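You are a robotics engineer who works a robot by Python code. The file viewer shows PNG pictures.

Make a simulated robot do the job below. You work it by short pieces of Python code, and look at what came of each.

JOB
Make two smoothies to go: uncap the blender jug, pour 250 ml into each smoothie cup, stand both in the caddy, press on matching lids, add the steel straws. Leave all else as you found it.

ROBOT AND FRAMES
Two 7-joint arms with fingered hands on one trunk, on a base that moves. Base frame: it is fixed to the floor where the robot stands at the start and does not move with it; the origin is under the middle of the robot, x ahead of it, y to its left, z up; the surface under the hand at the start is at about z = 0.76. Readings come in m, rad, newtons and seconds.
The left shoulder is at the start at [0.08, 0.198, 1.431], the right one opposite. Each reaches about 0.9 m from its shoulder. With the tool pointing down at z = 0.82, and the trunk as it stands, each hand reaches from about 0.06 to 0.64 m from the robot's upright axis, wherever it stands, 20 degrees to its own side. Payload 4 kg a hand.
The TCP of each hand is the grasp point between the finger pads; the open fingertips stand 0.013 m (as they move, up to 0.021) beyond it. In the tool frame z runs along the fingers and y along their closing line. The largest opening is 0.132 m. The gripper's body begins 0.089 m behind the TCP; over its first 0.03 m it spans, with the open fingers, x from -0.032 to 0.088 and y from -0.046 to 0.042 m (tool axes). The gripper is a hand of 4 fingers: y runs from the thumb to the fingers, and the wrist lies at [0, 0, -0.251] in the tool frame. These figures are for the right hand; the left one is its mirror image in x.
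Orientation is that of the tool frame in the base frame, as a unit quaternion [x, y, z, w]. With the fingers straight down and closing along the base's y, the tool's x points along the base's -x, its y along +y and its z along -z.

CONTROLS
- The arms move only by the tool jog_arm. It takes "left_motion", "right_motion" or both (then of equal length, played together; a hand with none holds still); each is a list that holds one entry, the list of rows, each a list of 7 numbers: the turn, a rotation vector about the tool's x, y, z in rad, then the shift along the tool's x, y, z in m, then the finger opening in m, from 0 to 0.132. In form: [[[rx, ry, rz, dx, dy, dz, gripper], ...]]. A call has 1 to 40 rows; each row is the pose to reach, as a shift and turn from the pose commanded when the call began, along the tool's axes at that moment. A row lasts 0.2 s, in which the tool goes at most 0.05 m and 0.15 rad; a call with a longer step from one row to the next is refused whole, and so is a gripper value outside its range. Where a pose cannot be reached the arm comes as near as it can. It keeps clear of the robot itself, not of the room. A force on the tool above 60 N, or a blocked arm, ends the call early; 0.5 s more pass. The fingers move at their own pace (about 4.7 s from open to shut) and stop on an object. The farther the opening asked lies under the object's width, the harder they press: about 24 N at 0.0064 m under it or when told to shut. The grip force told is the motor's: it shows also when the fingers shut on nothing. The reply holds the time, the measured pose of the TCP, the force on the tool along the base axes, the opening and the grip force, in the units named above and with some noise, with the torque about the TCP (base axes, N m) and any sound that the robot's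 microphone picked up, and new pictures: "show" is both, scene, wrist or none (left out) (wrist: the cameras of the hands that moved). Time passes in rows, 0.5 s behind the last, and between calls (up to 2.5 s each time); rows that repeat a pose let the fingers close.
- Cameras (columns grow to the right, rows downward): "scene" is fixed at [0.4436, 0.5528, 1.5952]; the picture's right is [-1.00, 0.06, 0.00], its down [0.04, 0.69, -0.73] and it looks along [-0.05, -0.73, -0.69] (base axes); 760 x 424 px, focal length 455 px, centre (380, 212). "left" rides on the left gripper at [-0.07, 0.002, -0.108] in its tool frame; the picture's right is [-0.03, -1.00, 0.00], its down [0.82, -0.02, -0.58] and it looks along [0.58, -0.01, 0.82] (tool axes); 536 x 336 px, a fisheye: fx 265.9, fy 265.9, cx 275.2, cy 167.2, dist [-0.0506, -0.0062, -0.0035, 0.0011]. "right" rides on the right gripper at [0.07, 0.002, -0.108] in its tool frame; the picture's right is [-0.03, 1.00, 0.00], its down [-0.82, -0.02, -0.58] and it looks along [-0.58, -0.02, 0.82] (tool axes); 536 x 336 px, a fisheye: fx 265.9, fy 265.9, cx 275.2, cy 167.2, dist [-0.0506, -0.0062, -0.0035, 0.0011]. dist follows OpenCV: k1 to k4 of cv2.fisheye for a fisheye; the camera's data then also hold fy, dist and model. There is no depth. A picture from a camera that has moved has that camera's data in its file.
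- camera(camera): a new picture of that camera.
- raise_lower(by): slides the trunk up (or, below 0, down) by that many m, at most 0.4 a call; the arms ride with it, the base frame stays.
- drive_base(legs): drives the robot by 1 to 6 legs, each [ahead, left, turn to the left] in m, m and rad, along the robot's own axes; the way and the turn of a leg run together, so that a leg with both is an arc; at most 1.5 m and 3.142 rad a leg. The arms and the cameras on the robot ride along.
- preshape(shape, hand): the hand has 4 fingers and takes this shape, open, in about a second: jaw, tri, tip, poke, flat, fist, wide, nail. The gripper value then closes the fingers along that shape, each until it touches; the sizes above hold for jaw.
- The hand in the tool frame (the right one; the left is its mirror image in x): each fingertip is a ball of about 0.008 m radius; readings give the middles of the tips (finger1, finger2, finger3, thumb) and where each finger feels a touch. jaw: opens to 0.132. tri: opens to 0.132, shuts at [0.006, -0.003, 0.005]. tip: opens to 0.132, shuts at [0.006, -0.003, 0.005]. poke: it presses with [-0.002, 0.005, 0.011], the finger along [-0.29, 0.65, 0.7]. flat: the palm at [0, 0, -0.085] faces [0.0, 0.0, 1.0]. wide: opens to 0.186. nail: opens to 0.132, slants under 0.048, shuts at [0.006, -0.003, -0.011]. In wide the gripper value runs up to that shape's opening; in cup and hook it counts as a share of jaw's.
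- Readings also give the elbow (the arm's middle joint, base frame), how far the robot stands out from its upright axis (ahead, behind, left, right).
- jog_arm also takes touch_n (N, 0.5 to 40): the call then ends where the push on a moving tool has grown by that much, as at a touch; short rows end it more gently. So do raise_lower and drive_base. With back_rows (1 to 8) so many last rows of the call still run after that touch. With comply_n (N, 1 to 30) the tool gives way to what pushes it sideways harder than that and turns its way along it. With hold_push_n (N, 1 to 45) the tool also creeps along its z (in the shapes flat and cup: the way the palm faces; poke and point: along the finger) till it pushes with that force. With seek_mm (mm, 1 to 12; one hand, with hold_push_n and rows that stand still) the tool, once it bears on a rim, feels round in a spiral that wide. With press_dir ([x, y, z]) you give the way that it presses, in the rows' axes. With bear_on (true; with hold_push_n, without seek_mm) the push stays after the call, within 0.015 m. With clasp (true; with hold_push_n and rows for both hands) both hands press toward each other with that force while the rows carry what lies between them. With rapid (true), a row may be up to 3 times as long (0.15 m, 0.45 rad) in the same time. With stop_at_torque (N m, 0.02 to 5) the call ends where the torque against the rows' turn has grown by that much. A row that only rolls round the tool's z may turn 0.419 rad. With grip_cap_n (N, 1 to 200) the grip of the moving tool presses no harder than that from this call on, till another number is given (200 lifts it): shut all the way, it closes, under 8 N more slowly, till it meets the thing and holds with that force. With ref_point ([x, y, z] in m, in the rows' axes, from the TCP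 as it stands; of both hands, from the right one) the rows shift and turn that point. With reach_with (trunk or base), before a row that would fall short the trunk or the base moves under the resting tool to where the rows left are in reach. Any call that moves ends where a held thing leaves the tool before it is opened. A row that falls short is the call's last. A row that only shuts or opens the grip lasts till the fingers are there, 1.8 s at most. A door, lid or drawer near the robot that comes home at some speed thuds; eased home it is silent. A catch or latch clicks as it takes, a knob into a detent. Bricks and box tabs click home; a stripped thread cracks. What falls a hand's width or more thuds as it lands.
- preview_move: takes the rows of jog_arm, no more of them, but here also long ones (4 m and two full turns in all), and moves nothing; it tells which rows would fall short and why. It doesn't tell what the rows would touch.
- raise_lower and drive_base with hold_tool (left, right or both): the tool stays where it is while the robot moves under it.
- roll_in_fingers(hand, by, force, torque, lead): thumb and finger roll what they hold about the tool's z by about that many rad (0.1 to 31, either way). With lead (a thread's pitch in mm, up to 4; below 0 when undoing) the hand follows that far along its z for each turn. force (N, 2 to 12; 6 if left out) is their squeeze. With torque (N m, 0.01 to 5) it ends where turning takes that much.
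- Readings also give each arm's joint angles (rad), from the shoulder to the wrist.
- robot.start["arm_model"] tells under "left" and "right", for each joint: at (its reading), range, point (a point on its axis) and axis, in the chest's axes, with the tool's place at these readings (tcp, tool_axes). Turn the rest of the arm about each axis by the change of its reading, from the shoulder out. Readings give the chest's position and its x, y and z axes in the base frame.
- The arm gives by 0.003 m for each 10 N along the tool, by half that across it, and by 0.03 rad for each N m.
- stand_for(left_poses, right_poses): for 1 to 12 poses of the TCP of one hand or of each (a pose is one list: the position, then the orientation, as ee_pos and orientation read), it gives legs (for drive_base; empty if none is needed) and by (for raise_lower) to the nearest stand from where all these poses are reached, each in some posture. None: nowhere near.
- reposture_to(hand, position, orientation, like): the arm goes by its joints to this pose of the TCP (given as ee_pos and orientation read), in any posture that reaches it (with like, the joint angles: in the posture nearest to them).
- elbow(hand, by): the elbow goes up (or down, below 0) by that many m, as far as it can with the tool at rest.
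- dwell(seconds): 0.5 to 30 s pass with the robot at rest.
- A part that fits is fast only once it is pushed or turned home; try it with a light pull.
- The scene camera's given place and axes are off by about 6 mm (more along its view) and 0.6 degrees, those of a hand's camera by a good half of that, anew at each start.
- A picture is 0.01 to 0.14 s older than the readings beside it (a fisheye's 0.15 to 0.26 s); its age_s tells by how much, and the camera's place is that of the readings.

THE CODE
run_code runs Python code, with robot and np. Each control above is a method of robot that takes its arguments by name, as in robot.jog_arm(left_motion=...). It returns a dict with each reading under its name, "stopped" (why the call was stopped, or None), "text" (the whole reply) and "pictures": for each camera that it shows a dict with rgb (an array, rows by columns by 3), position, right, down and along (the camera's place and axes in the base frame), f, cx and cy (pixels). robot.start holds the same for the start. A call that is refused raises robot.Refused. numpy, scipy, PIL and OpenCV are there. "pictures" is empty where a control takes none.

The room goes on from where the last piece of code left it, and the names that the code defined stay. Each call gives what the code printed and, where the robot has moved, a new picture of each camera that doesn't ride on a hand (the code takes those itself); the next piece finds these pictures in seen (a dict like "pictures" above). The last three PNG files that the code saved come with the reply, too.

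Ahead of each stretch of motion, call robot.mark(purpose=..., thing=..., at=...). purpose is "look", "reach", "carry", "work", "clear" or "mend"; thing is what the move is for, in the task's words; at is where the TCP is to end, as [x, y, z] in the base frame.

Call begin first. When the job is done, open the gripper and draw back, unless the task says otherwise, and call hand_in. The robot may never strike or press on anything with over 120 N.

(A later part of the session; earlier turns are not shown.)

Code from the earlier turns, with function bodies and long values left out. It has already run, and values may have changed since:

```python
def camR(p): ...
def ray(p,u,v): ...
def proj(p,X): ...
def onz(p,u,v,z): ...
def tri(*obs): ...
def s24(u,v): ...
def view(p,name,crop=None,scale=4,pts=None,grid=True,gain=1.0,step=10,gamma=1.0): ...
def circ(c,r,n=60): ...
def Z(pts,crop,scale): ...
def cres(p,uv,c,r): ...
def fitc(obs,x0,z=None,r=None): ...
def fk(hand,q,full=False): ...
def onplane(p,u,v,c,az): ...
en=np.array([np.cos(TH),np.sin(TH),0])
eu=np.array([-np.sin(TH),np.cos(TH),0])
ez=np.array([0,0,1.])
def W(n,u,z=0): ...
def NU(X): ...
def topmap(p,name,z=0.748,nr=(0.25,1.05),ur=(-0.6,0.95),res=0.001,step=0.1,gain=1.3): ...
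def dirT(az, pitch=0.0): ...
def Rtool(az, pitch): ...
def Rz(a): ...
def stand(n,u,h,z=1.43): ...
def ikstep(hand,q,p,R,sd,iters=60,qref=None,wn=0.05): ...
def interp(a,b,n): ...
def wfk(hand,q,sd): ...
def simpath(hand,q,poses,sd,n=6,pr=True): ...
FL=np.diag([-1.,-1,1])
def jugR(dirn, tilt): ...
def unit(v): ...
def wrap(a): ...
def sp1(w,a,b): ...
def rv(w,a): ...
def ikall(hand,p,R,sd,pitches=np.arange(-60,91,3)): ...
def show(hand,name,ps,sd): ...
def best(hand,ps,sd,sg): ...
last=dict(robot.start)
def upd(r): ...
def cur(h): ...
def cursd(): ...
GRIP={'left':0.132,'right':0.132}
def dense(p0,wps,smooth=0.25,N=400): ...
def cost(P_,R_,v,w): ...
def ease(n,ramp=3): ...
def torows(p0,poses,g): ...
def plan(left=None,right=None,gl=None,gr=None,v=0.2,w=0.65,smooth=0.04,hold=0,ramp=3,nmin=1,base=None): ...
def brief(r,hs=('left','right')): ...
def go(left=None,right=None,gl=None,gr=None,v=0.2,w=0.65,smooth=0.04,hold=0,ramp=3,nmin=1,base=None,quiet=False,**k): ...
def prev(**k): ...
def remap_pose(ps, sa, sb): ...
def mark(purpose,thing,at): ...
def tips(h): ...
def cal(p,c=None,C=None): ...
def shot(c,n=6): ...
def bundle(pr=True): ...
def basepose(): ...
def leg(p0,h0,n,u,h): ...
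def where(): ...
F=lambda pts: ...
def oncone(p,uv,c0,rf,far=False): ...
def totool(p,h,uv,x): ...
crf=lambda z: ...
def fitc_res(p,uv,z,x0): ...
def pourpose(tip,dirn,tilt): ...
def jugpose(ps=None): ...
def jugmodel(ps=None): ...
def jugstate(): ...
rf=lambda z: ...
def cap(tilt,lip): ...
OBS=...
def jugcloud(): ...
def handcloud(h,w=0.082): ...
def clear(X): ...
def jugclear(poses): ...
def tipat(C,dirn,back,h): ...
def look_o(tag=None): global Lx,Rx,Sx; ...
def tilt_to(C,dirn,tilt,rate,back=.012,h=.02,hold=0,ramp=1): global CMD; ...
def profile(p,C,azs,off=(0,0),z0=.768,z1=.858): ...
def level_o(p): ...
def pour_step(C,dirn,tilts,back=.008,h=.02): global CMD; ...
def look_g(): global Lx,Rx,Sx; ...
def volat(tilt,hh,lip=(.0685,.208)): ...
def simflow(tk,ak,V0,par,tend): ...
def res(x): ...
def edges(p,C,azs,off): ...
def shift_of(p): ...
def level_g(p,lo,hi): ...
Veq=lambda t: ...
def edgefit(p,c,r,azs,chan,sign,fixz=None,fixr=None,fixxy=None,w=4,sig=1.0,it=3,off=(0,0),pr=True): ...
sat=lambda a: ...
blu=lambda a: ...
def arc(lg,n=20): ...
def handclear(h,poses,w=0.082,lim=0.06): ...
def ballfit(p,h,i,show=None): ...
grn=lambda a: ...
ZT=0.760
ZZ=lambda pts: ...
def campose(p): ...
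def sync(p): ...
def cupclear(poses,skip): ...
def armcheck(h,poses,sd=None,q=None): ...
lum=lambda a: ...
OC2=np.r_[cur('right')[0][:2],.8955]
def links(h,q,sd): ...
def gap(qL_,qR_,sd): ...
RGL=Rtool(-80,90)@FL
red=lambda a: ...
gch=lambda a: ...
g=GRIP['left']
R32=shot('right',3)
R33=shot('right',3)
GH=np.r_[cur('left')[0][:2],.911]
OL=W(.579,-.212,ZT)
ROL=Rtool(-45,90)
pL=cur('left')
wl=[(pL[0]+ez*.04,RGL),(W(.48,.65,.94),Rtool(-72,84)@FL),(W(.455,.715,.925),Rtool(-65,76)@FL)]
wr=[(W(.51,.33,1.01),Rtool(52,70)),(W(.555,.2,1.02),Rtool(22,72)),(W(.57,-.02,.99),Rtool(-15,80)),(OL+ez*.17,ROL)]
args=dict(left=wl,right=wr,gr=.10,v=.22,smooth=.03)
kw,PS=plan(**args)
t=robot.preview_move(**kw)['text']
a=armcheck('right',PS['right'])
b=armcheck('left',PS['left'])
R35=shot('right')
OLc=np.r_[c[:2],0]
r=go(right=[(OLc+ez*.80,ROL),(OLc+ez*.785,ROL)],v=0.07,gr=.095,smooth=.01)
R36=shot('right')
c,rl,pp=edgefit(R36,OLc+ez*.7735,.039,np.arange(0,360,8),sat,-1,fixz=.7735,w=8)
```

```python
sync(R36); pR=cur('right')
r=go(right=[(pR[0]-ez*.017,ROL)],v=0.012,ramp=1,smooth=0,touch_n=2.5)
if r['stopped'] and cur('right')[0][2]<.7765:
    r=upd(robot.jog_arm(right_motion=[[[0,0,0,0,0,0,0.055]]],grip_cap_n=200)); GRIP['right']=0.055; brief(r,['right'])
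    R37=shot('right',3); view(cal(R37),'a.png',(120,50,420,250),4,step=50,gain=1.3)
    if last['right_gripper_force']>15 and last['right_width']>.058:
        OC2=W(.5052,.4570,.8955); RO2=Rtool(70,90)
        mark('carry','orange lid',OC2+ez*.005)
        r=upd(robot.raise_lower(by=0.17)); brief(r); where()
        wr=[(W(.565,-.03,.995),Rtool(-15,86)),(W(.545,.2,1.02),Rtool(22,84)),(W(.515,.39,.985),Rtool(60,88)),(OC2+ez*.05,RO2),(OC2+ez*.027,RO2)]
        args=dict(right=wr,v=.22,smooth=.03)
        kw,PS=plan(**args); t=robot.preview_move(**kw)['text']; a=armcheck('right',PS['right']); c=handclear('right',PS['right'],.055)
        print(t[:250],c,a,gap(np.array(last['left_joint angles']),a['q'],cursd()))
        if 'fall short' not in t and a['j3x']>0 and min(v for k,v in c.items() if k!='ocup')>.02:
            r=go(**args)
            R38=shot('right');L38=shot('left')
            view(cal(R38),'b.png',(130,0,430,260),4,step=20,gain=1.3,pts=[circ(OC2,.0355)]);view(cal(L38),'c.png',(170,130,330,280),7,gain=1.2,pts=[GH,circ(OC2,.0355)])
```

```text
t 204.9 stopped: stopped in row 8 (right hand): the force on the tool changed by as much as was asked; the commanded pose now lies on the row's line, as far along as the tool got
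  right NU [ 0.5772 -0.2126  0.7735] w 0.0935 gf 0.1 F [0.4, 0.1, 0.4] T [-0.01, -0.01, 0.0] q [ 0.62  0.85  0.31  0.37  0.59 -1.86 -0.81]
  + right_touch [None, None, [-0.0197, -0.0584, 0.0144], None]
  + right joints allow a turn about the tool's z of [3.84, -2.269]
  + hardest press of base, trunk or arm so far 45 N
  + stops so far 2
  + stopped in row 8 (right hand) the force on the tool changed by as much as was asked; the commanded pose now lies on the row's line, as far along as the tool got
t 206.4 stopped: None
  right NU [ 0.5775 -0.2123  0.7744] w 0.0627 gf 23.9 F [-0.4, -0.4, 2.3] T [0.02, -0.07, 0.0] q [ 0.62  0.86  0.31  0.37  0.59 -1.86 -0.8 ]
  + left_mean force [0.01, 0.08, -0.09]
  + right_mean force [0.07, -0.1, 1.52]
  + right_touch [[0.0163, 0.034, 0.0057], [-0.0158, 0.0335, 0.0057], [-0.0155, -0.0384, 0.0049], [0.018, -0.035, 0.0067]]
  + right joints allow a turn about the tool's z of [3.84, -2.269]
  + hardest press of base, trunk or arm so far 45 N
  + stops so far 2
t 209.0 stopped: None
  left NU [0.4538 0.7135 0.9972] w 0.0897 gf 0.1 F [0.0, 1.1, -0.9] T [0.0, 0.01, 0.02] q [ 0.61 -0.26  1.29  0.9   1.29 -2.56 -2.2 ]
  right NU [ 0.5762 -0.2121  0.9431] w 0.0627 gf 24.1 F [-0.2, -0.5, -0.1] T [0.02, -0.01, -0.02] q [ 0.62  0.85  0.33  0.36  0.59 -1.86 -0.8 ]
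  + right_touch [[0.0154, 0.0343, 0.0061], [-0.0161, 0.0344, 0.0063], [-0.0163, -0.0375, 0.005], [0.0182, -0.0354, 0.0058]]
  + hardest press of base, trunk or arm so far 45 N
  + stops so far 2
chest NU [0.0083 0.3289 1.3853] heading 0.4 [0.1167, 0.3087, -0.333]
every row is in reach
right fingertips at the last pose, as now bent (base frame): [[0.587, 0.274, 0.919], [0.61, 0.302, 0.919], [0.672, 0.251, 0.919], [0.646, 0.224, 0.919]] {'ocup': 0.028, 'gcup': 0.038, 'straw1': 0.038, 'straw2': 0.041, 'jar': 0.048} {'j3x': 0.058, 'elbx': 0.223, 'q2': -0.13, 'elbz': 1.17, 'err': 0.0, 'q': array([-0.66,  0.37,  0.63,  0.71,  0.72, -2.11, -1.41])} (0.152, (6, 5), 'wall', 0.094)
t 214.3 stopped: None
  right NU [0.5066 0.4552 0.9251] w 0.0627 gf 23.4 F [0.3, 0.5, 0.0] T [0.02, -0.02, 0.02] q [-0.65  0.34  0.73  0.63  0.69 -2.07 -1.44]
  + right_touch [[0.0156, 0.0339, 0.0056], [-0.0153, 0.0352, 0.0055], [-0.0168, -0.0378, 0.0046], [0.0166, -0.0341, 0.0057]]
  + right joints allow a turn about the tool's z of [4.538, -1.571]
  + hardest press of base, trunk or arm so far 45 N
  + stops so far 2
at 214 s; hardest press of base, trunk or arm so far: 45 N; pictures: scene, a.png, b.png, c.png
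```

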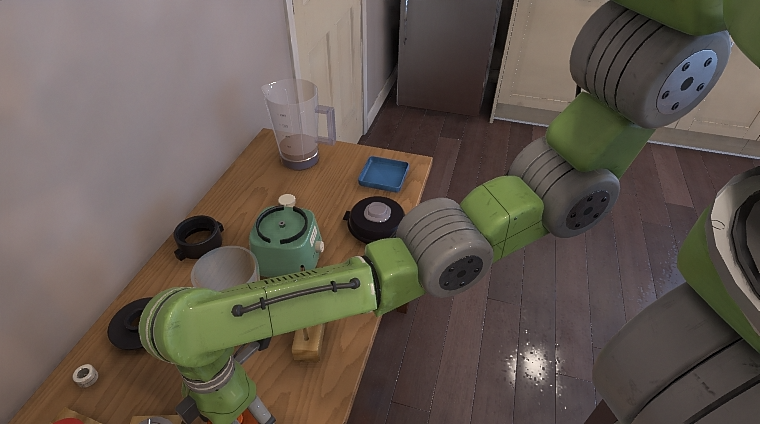

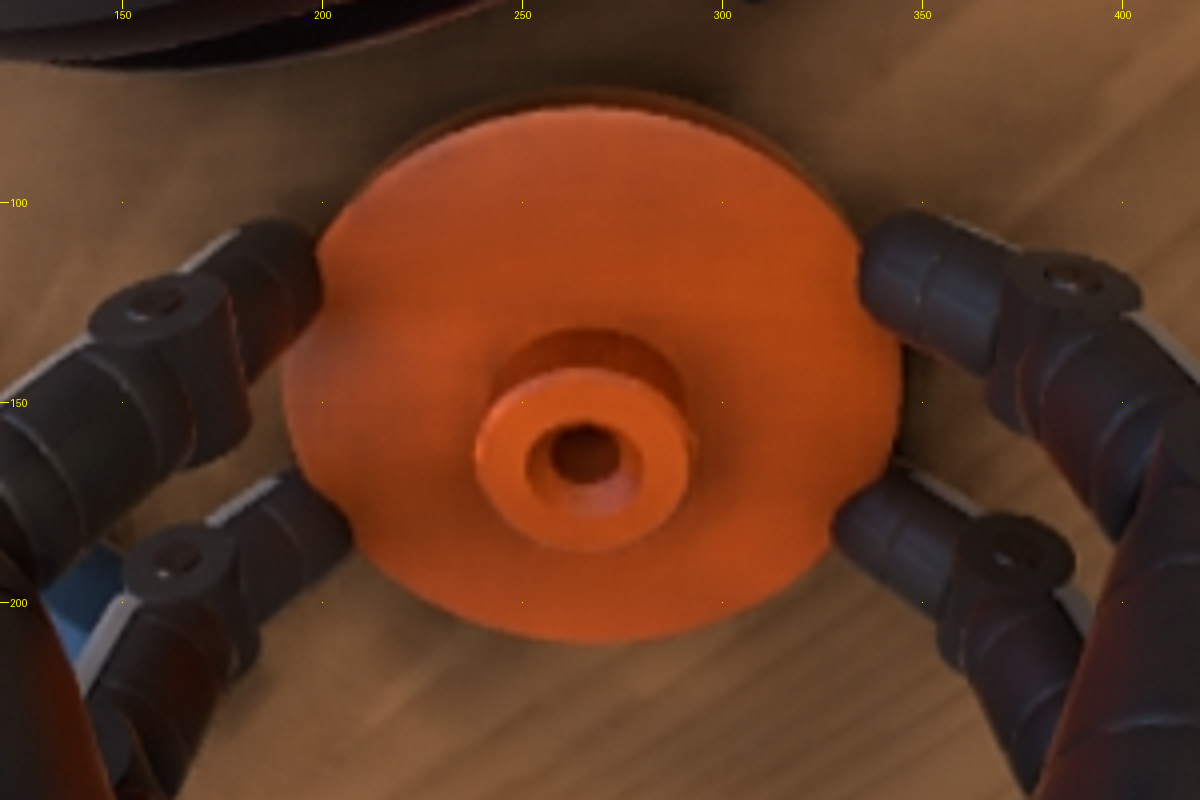

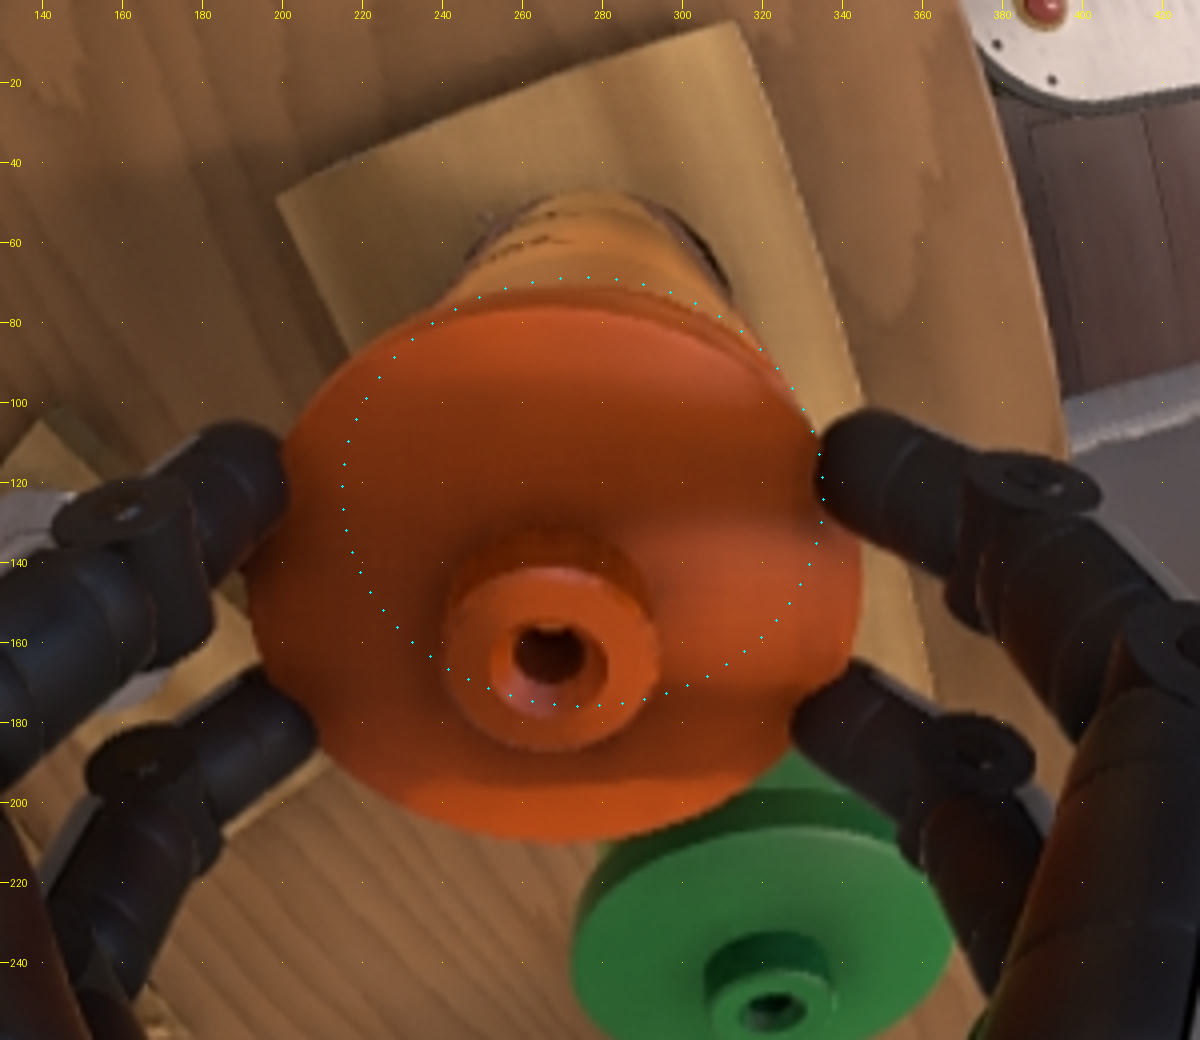

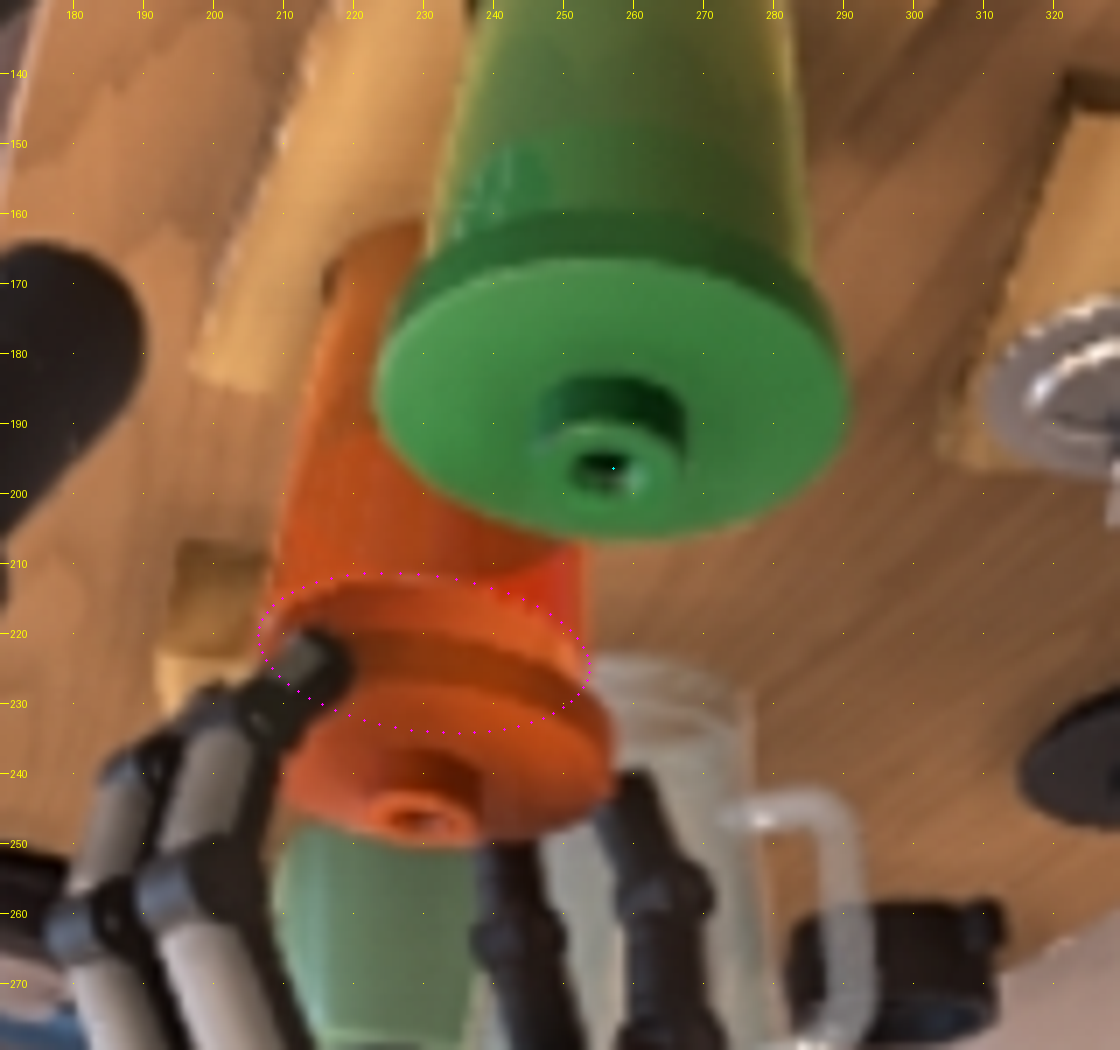

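```python
R39=shot('right',8); L39=shot('left',8)
P0,R_=campose(R39); print(NU(P0), NU(cur('right')[0]), NU(OC2))
view(cal(R39),'a.png',None,2.5,pts=[circ(OC2,0.042,90)],grid=False)
view(cal(L39),'b.png',None,2.5,pts=[circ(OC2,0.042,90)],grid=False)
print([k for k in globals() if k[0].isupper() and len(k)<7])
```

```text
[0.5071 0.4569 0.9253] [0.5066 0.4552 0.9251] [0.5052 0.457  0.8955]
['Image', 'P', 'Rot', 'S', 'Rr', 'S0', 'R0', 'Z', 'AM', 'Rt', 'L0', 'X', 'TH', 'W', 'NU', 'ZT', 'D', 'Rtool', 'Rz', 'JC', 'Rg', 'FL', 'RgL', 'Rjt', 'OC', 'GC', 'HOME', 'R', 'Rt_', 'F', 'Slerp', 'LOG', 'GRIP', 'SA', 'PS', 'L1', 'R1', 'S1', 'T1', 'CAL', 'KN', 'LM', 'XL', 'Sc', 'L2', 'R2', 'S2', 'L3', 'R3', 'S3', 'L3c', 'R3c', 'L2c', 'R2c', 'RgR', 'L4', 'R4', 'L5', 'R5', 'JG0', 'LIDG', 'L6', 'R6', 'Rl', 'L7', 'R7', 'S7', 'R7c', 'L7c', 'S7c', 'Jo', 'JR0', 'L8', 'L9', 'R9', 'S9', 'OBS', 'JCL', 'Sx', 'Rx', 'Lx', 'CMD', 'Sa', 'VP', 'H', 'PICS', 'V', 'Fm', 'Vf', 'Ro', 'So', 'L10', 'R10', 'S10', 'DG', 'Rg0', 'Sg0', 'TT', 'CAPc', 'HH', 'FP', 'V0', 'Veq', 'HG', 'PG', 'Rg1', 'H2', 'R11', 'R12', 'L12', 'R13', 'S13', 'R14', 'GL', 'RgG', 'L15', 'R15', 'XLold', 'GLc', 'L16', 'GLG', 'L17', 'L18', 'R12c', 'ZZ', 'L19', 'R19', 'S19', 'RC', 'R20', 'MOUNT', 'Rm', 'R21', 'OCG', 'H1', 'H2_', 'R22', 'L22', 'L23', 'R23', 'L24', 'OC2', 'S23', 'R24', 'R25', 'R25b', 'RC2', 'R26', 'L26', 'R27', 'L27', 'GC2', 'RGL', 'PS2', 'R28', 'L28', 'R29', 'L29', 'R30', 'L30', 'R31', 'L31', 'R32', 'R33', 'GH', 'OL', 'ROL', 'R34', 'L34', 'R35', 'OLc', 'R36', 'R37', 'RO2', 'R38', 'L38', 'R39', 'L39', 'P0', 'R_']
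at 214 s; hardest press of base, trunk or arm so far: 45 N; pictures: a.png, b.png
```

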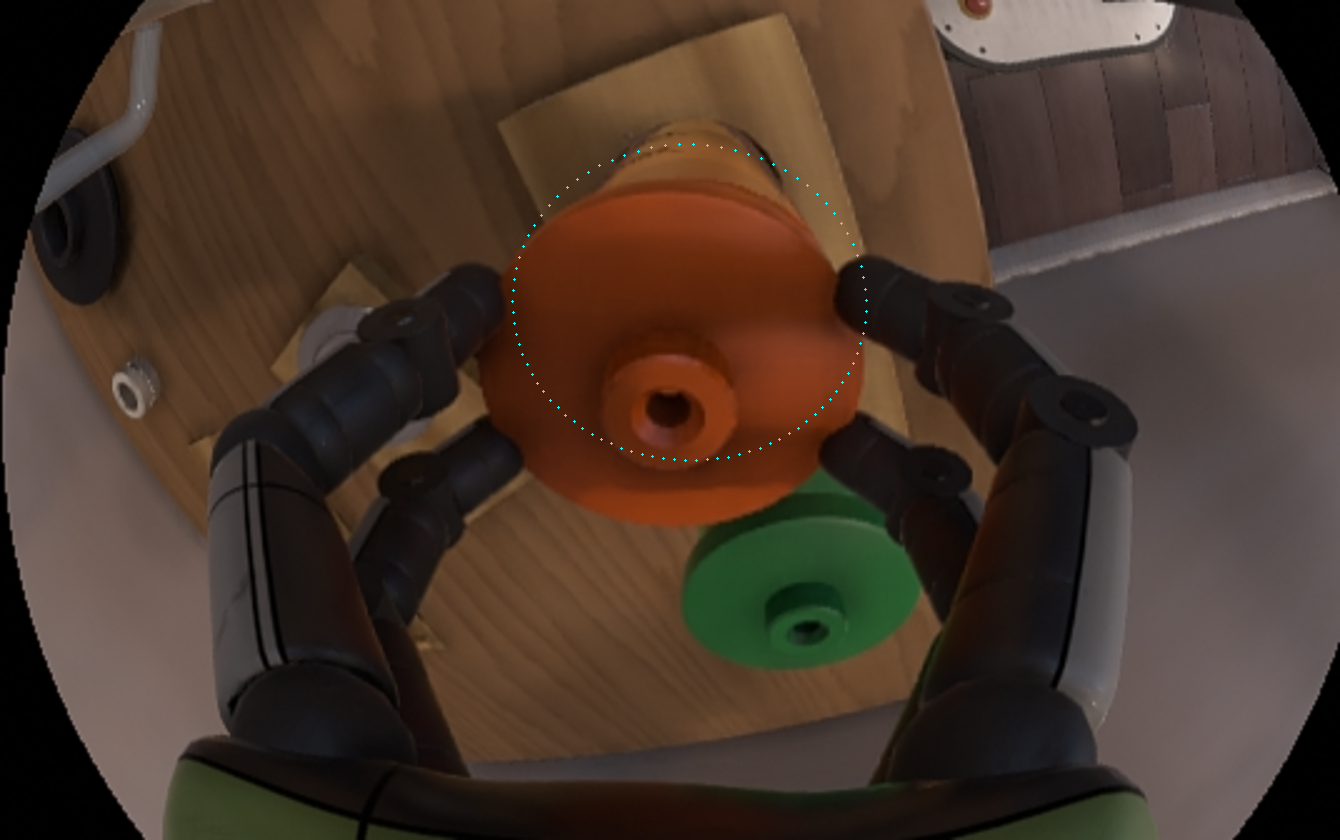

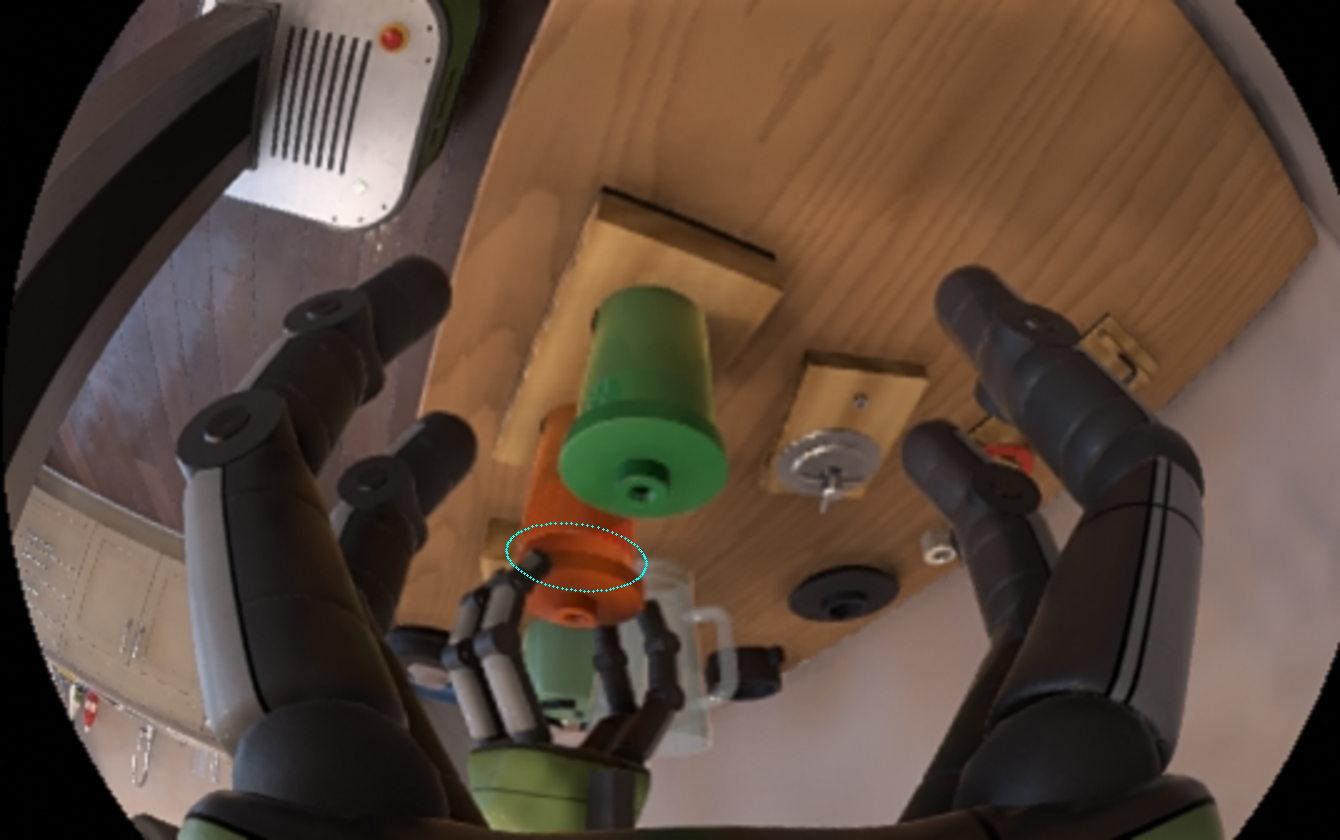

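```python
azs=list(range(205,300,5))+list(range(30,75,5))+list(range(150,172,4))+list(range(-30,-8,4))
zt=P0[2]-0.001
cl,rl,pts=edgefit(R39,[*W(.508,.4555,0)[:2],zt],0.0385,list(range(30,110,4))+list(range(150,172,3))+list(range(-30,-8,3)),sat,-1,fixz=zt)
print('tool frame',R_.T@(cl-P0))
view(cal(R39),'a.png',(170,30,370,220),6,pts=[pts,circ(cl,rl,90),circ(OC2,0.036,90),circ(cl+[0,0,.011],.013,40),circ(cl+[0,0,.011],.0068,30)],gain=1.6)
view(cal(L39),'b.png',(180,150,300,270),9,pts=[circ(OC2,0.036,60),circ(cl,rl,60),circ(cl+[0,0,.011],.013,30)],gain=1.6)
```

```text
fit NU [0.5084 0.4559 0.9243] r 0.0386 rms 0.51 n 36
tool frame [ 0.0005 -0.0016  0.001 ]
at 214 s; hardest press of base, trunk or arm so far: 45 N; pictures: a.png, b.png
```

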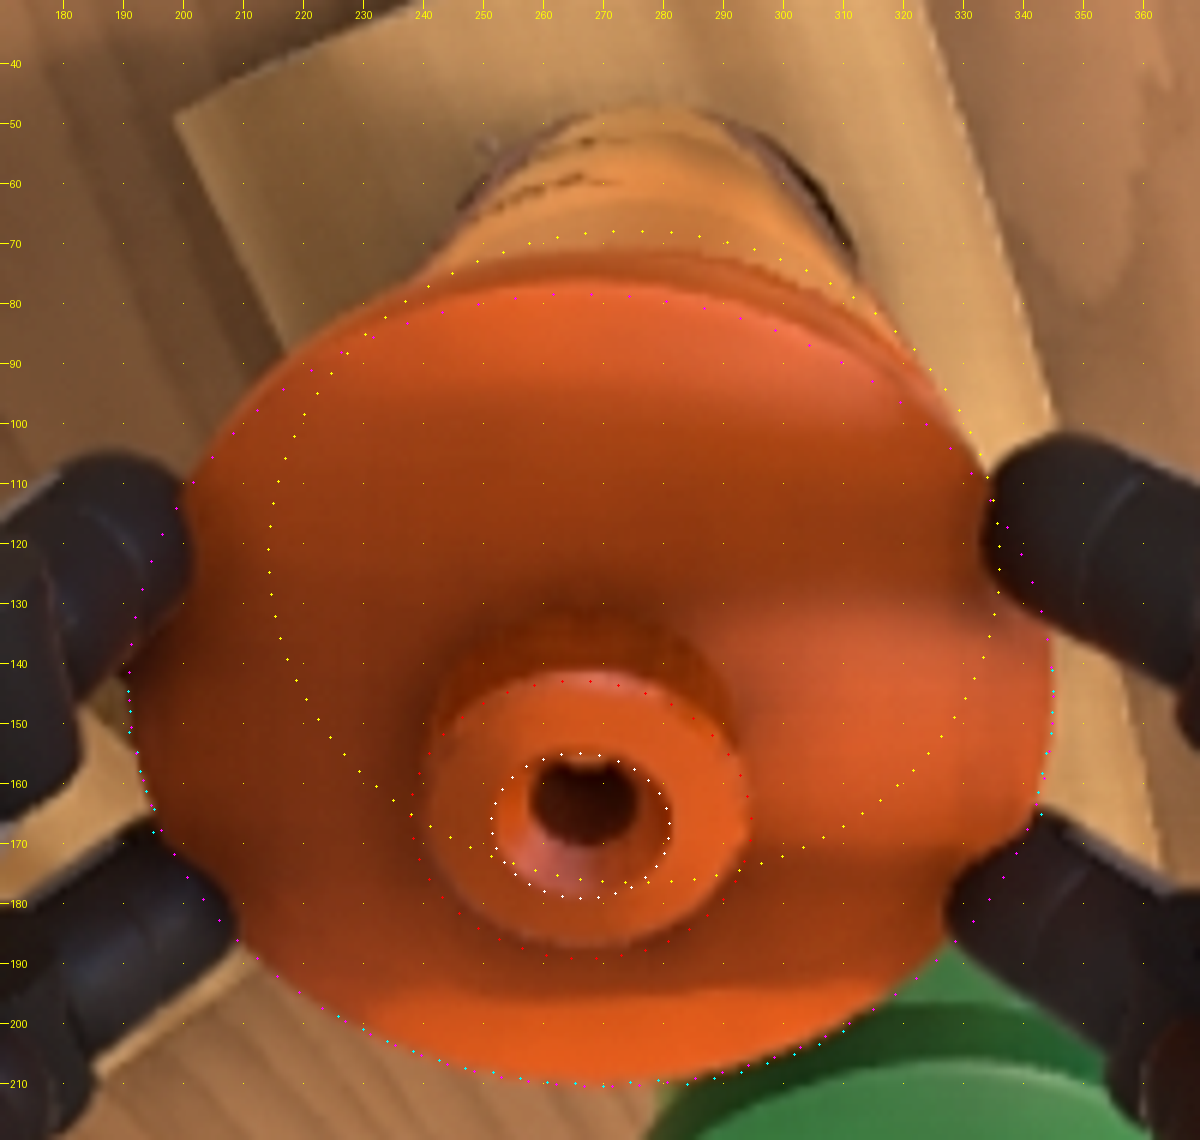

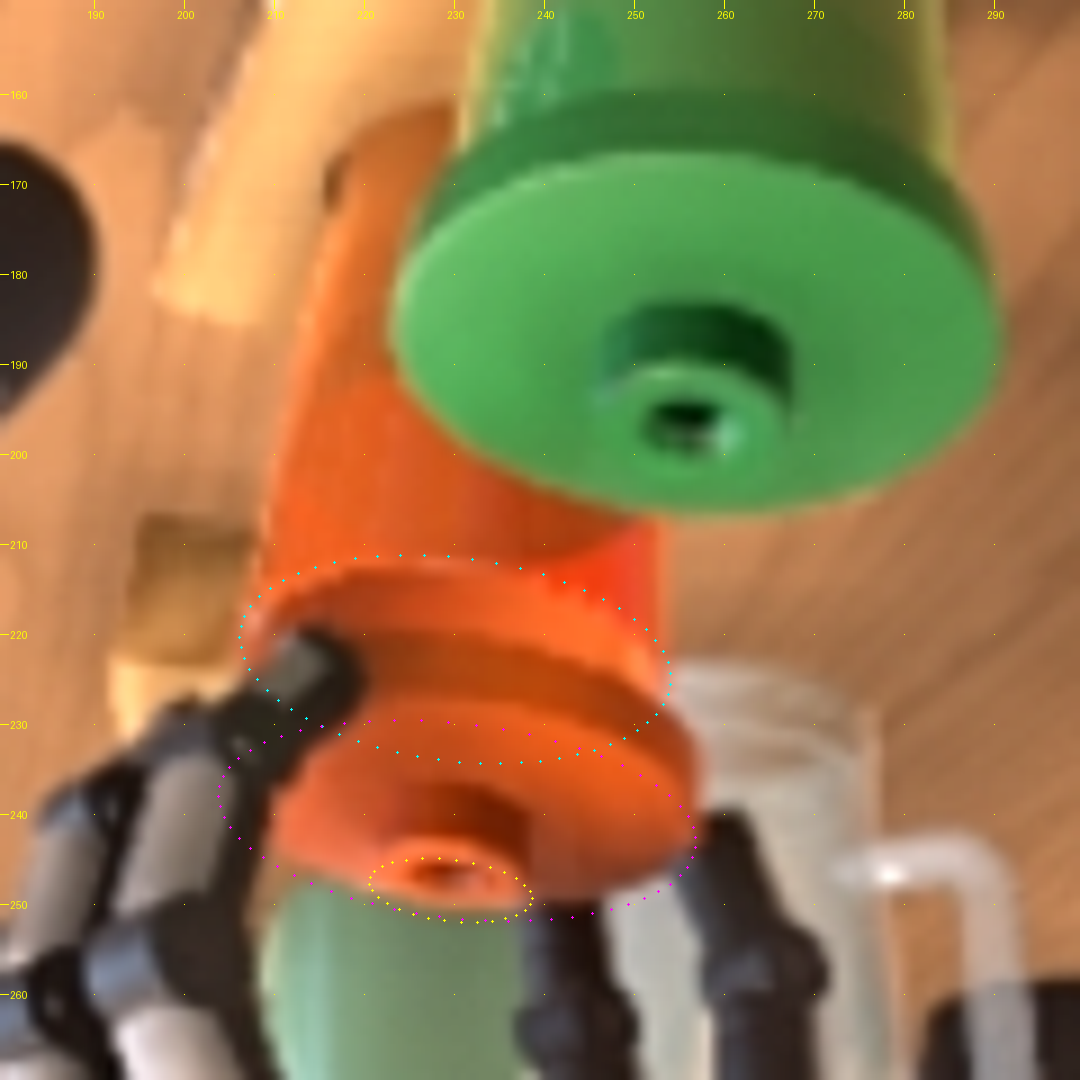

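```python
sync(R39)
p0,_=cur('right')
d=-0.0028*en+0.0017*eu
p1=p0+d; p1[2]=0.919
p2=p1.copy(); p2[2]=0.902
mark('carry','orange lid onto orange cup',p2)
r=go(right=[(p1,RO2),(p2,RO2)],v=0.012,smooth=0.003,touch_n=4)
R40=shot('right',6); L40=shot('left',6)
view(cal(R40),'a.png',(170,30,370,220),5,pts=[circ(OC2,0.036,90)],gain=1.6)
view(cal(L40),'b.png',(180,150,300,270),9,pts=[circ(OC2,0.036,60)],gain=1.6)
```

```text
t 217.7 stopped: stopped in row 14 (right hand): the force on the tool changed by as much as was asked; the commanded pose now lies on the row's line, as far along as the tool got
  right NU [0.503  0.4584 0.9035] w 0.0628 gf 23.6 F [0.6, 0.6, 1.2] T [-0.01, 0.02, 0.02] q [-0.65  0.36  0.64  0.65  0.68 -2.02 -1.46]
  + right_touch [[0.0162, 0.0337, 0.006], [-0.0165, 0.0345, 0.0069], [-0.0151, -0.0376, 0.0055], [0.0175, -0.0357, 0.006]]
  + right joints allow a turn about the tool's z of [4.538, -1.571]
  + hardest press of base, trunk or arm so far 45 N
  + stops so far 2
  + stopped in row 14 (right hand) the force on the tool changed by as much as was asked; the commanded pose now lies on the row's line, as far along as the tool got
at 218 s; hardest press of base, trunk or arm so far: 45 N; pictures: scene, a.png, b.png
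```

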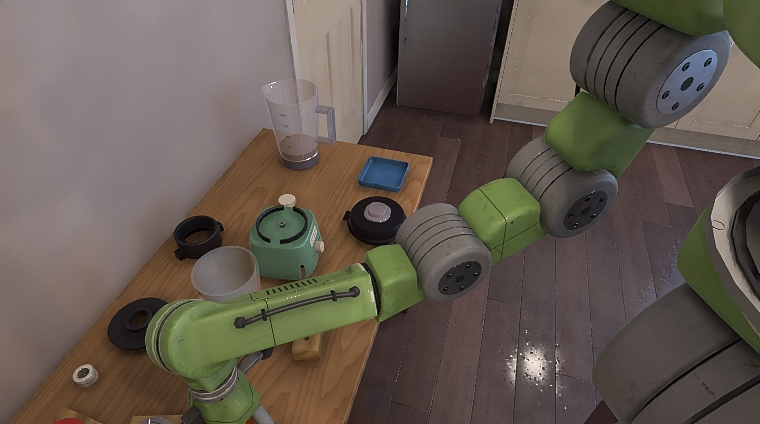

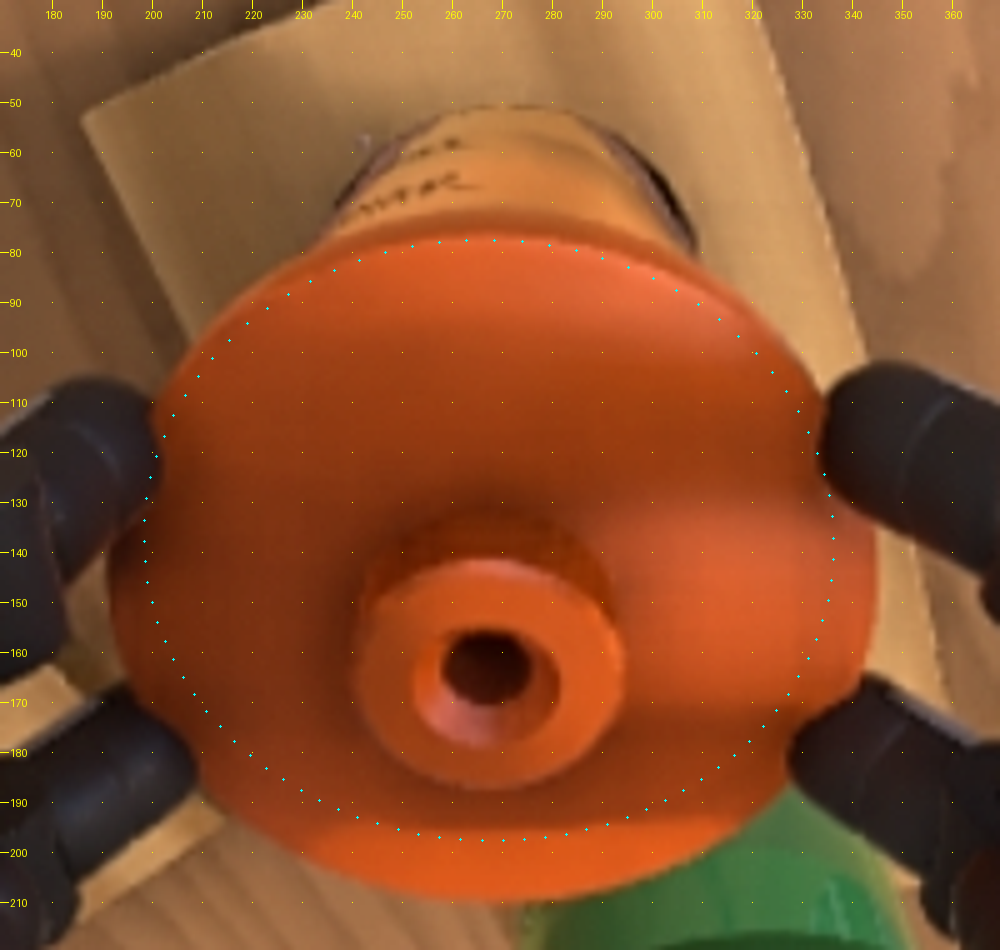

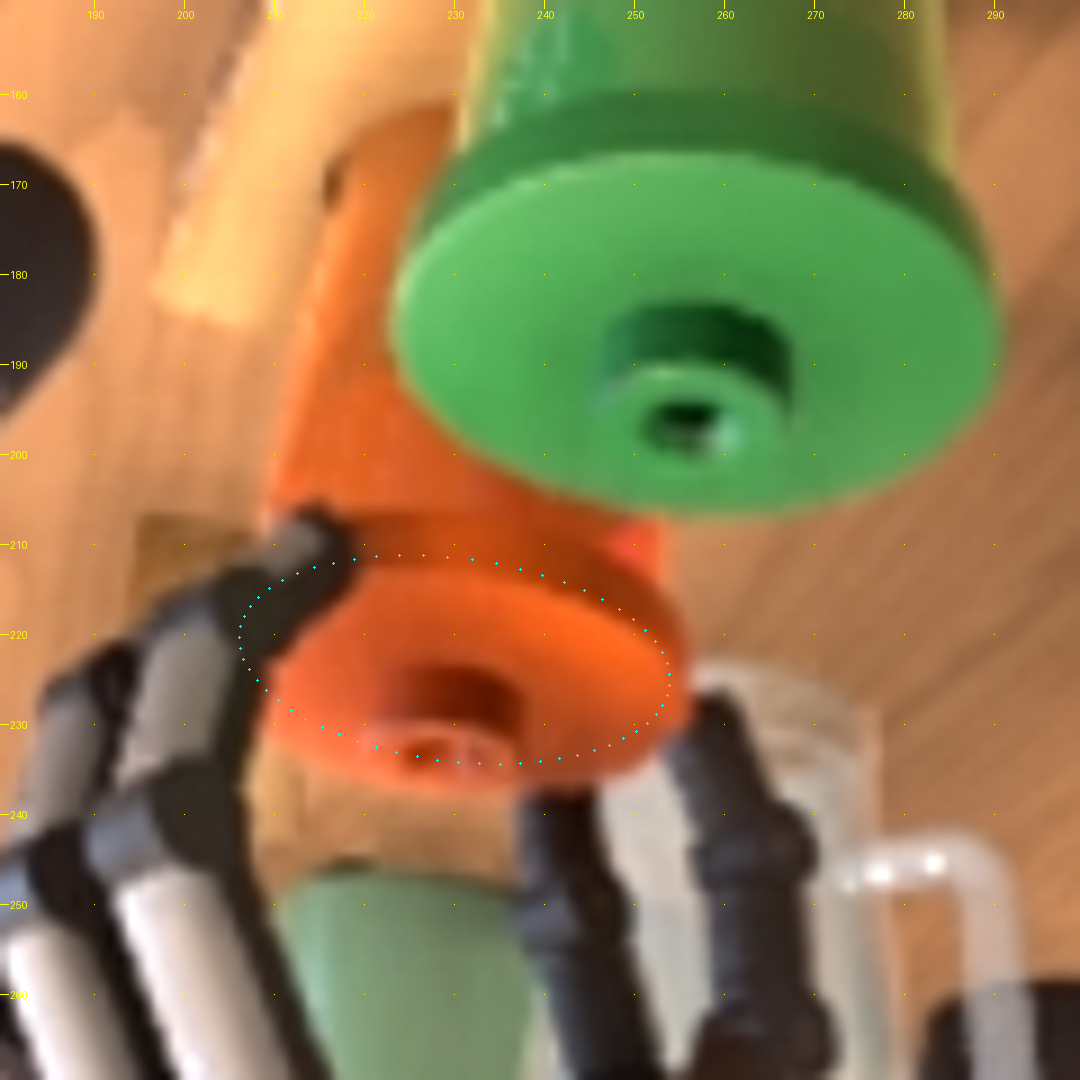

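```python
p0,_=cur('right')
mark('work','press orange lid home',p0-[0,0,.004])
r=upd(robot.jog_arm(right_motion=[[[0,0,0,0,0,0,GRIP['right']]]*8],hold_push_n=20))
brief(r,['right']); print(r['text'][-700:])
```

```text
t 219.4 stopped: None ('heard', 'snap')
  right NU [0.5032 0.458  0.9015] w 0.0628 gf 23.9 F [-4.6, -1.6, 18.1] T [0.0, 0.19, -0.02] q [-0.65  0.38  0.62  0.64  0.67 -2.   -1.48]
  + left_mean force [-0.04, 0.02, 0.05]
  + right_mean force [-3.89, -1.95, 15.93]
  + right_touch [[0.0164, 0.0353, 0.0061], [-0.0162, 0.0354, 0.006], [-0.0158, -0.0373, 0.0054], [0.0165, -0.0361, 0.0055]]
  + right joints allow a turn about the tool's z of [4.538, -1.571]
  + heard snap
  + hardest press of base, trunk or arm so far 45 N
  + stops so far 2
94, 0.0041], [-0.0179, -0.0415, 0.0048], [0.0187, -0.0393, 0.0042]]
right_touch: [[0.0164, 0.0353, 0.0061], [-0.0162, 0.0354, 0.006], [-0.0158, -0.0373, 0.0054], [0.0165, -0.0361, 0.0055]]
right_joint angles: [-0.651, 0.379, 0.62, 0.635, 0.667, -1.998, -1.48]
right_elbow: [0.334, 0.1639, 1.1696]
right joints allow a turn about the tool's z of: [4.538, -1.571]
trunk travel left (down, up): [-0.796, 0.044]
robot x, y, heading: [0.1167, 0.3087, -0.333]
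stands out: [0.576, 0.275, 0.499, 0.292]
chest position: [0.113, 0.3092, 1.3852]
chest axes: [[0.946, -0.3243, 0.0005], [0.3243, 0.946, -0.0003], [-0.0003, 0.0005, 1.0]]
heard: snap
hardest press of base, trunk or arm so far: 45 N
stops so far: 2
at 219 s; hardest press of base, trunk or arm so far: 45 N; pictures: scene
```

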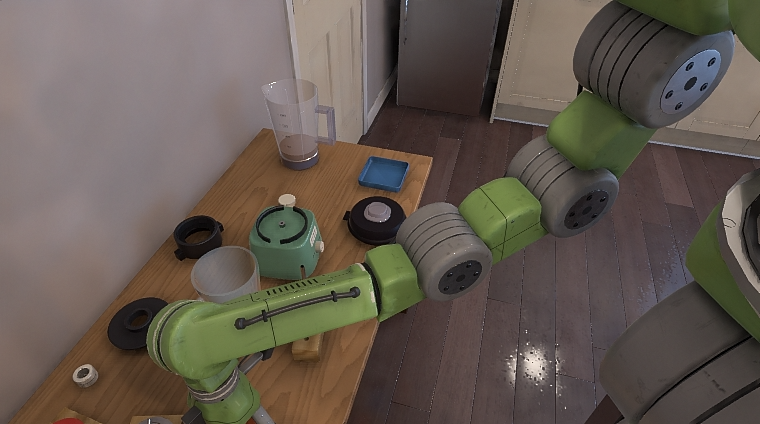

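```python
p0,_=cur('right')
mark('work','check orange lid with a light pull',p0+[0,0,.003])
g=GRIP['right']
rows=[[0,0,0,0,0,-z,g] for z in (.004,.008,.011,.013,.015,.015,.015,.015)]
r=upd(robot.jog_arm(right_motion=[rows])); brief(r,['right'])
R41=shot('right',6); L41=shot('left',6)
view(cal(R41),'a.png',(170,30,370,220),5,pts=[circ(OC2,0.036,90)],gain=1.6)
view(cal(L41),'b.png',(180,150,300,270),9,pts=[circ(OC2,0.036,60)],gain=1.6)
```

```text
t 221.1 stopped: None
  right NU [0.503  0.4583 0.9047] w 0.0622 gf 23.7 F [-0.1, 0.0, -3.0] T [-0.01, -0.04, 0.0] q [-0.66  0.36  0.65  0.65  0.68 -2.03 -1.46]
  + left_mean force [0.16, -0.27, -0.25]
  + right_mean force [0.16, -0.15, -3.46]
  + right_touch [[0.0157, 0.035, 0.0059], [-0.016, 0.0355, 0.0061], [-0.0155, -0.0366, 0.0047], [0.0173, -0.0347, 0.005]]
  + right joints allow a turn about the tool's z of [4.538, -1.571]
  + hardest press of base, trunk or arm so far 45 N
  + stops so far 2
at 221 s; hardest press of base, trunk or arm so far: 45 N; pictures: scene, a.png, b.png
```

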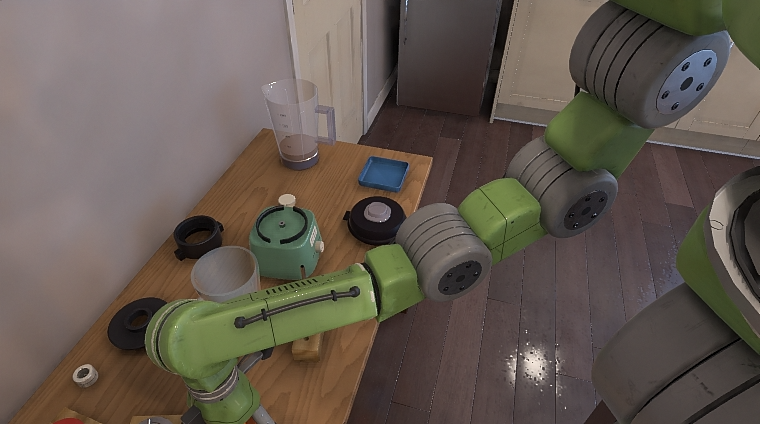

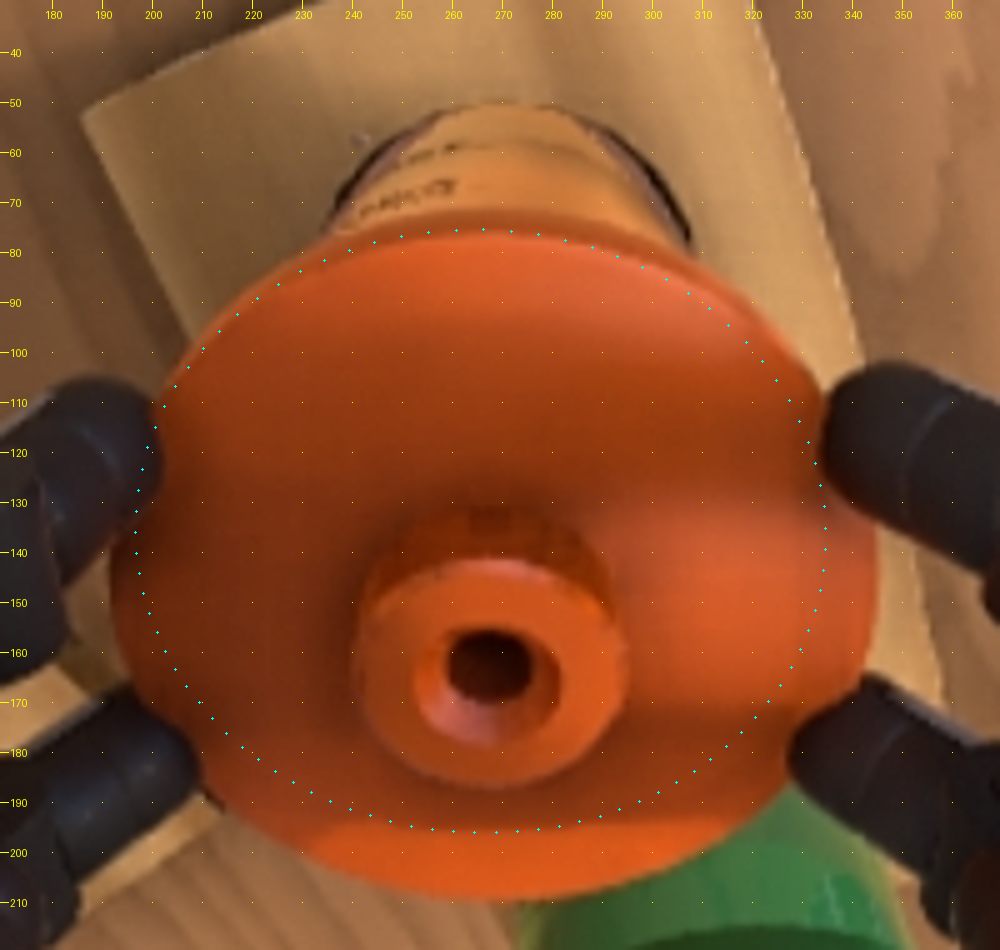

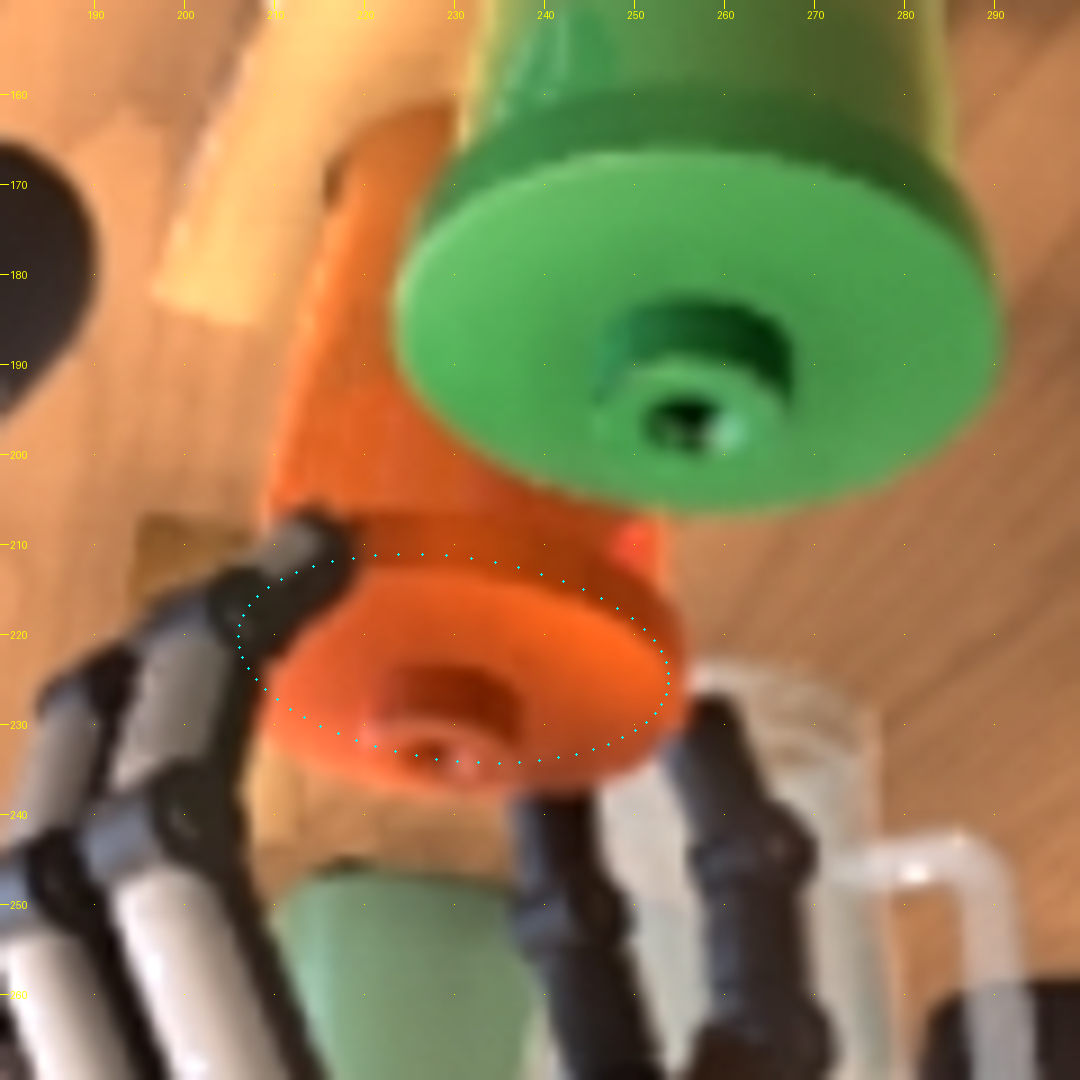

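```python
p0,_=cur('right')
mark('clear','orange lid',p0+[0,0,.04])
g=GRIP['right']
rows=[[0,0,0,0,0,.002,g],[0,0,0,0,0,.0038,g],[0,0,0,0,0,.0038,.092]]+[[0,0,0,0,0,z,.092] for z in (-.002,-.013,-.028,-.04)]
r=upd(robot.jog_arm(right_motion=[rows])); GRIP['right']=.092; brief(r,['right'])
R42=shot('right',8); L42=shot('left',8); S42=shot('scene',8)
view(cal(R42),'a.png',None,2.5,grid=False,gain=1.3)
view(cal(L42),'b.png',None,2.5,grid=False,gain=1.3)
```

```text
t 224.1 stopped: None
  right NU [0.5029 0.458  0.9469] w 0.0931 gf 0.2 F [0.7, 0.3, 0.3] T [-0.01, -0.01, -0.03] q [-0.65  0.32  0.78  0.65  0.76 -2.16 -1.38]
  + right joints allow a turn about the tool's z of [4.538, -1.745]
  + hardest press of base, trunk or arm so far 45 N
  + stops so far 2
at 224 s; hardest press of base, trunk or arm so far: 45 N; pictures: scene, a.png, b.png
```

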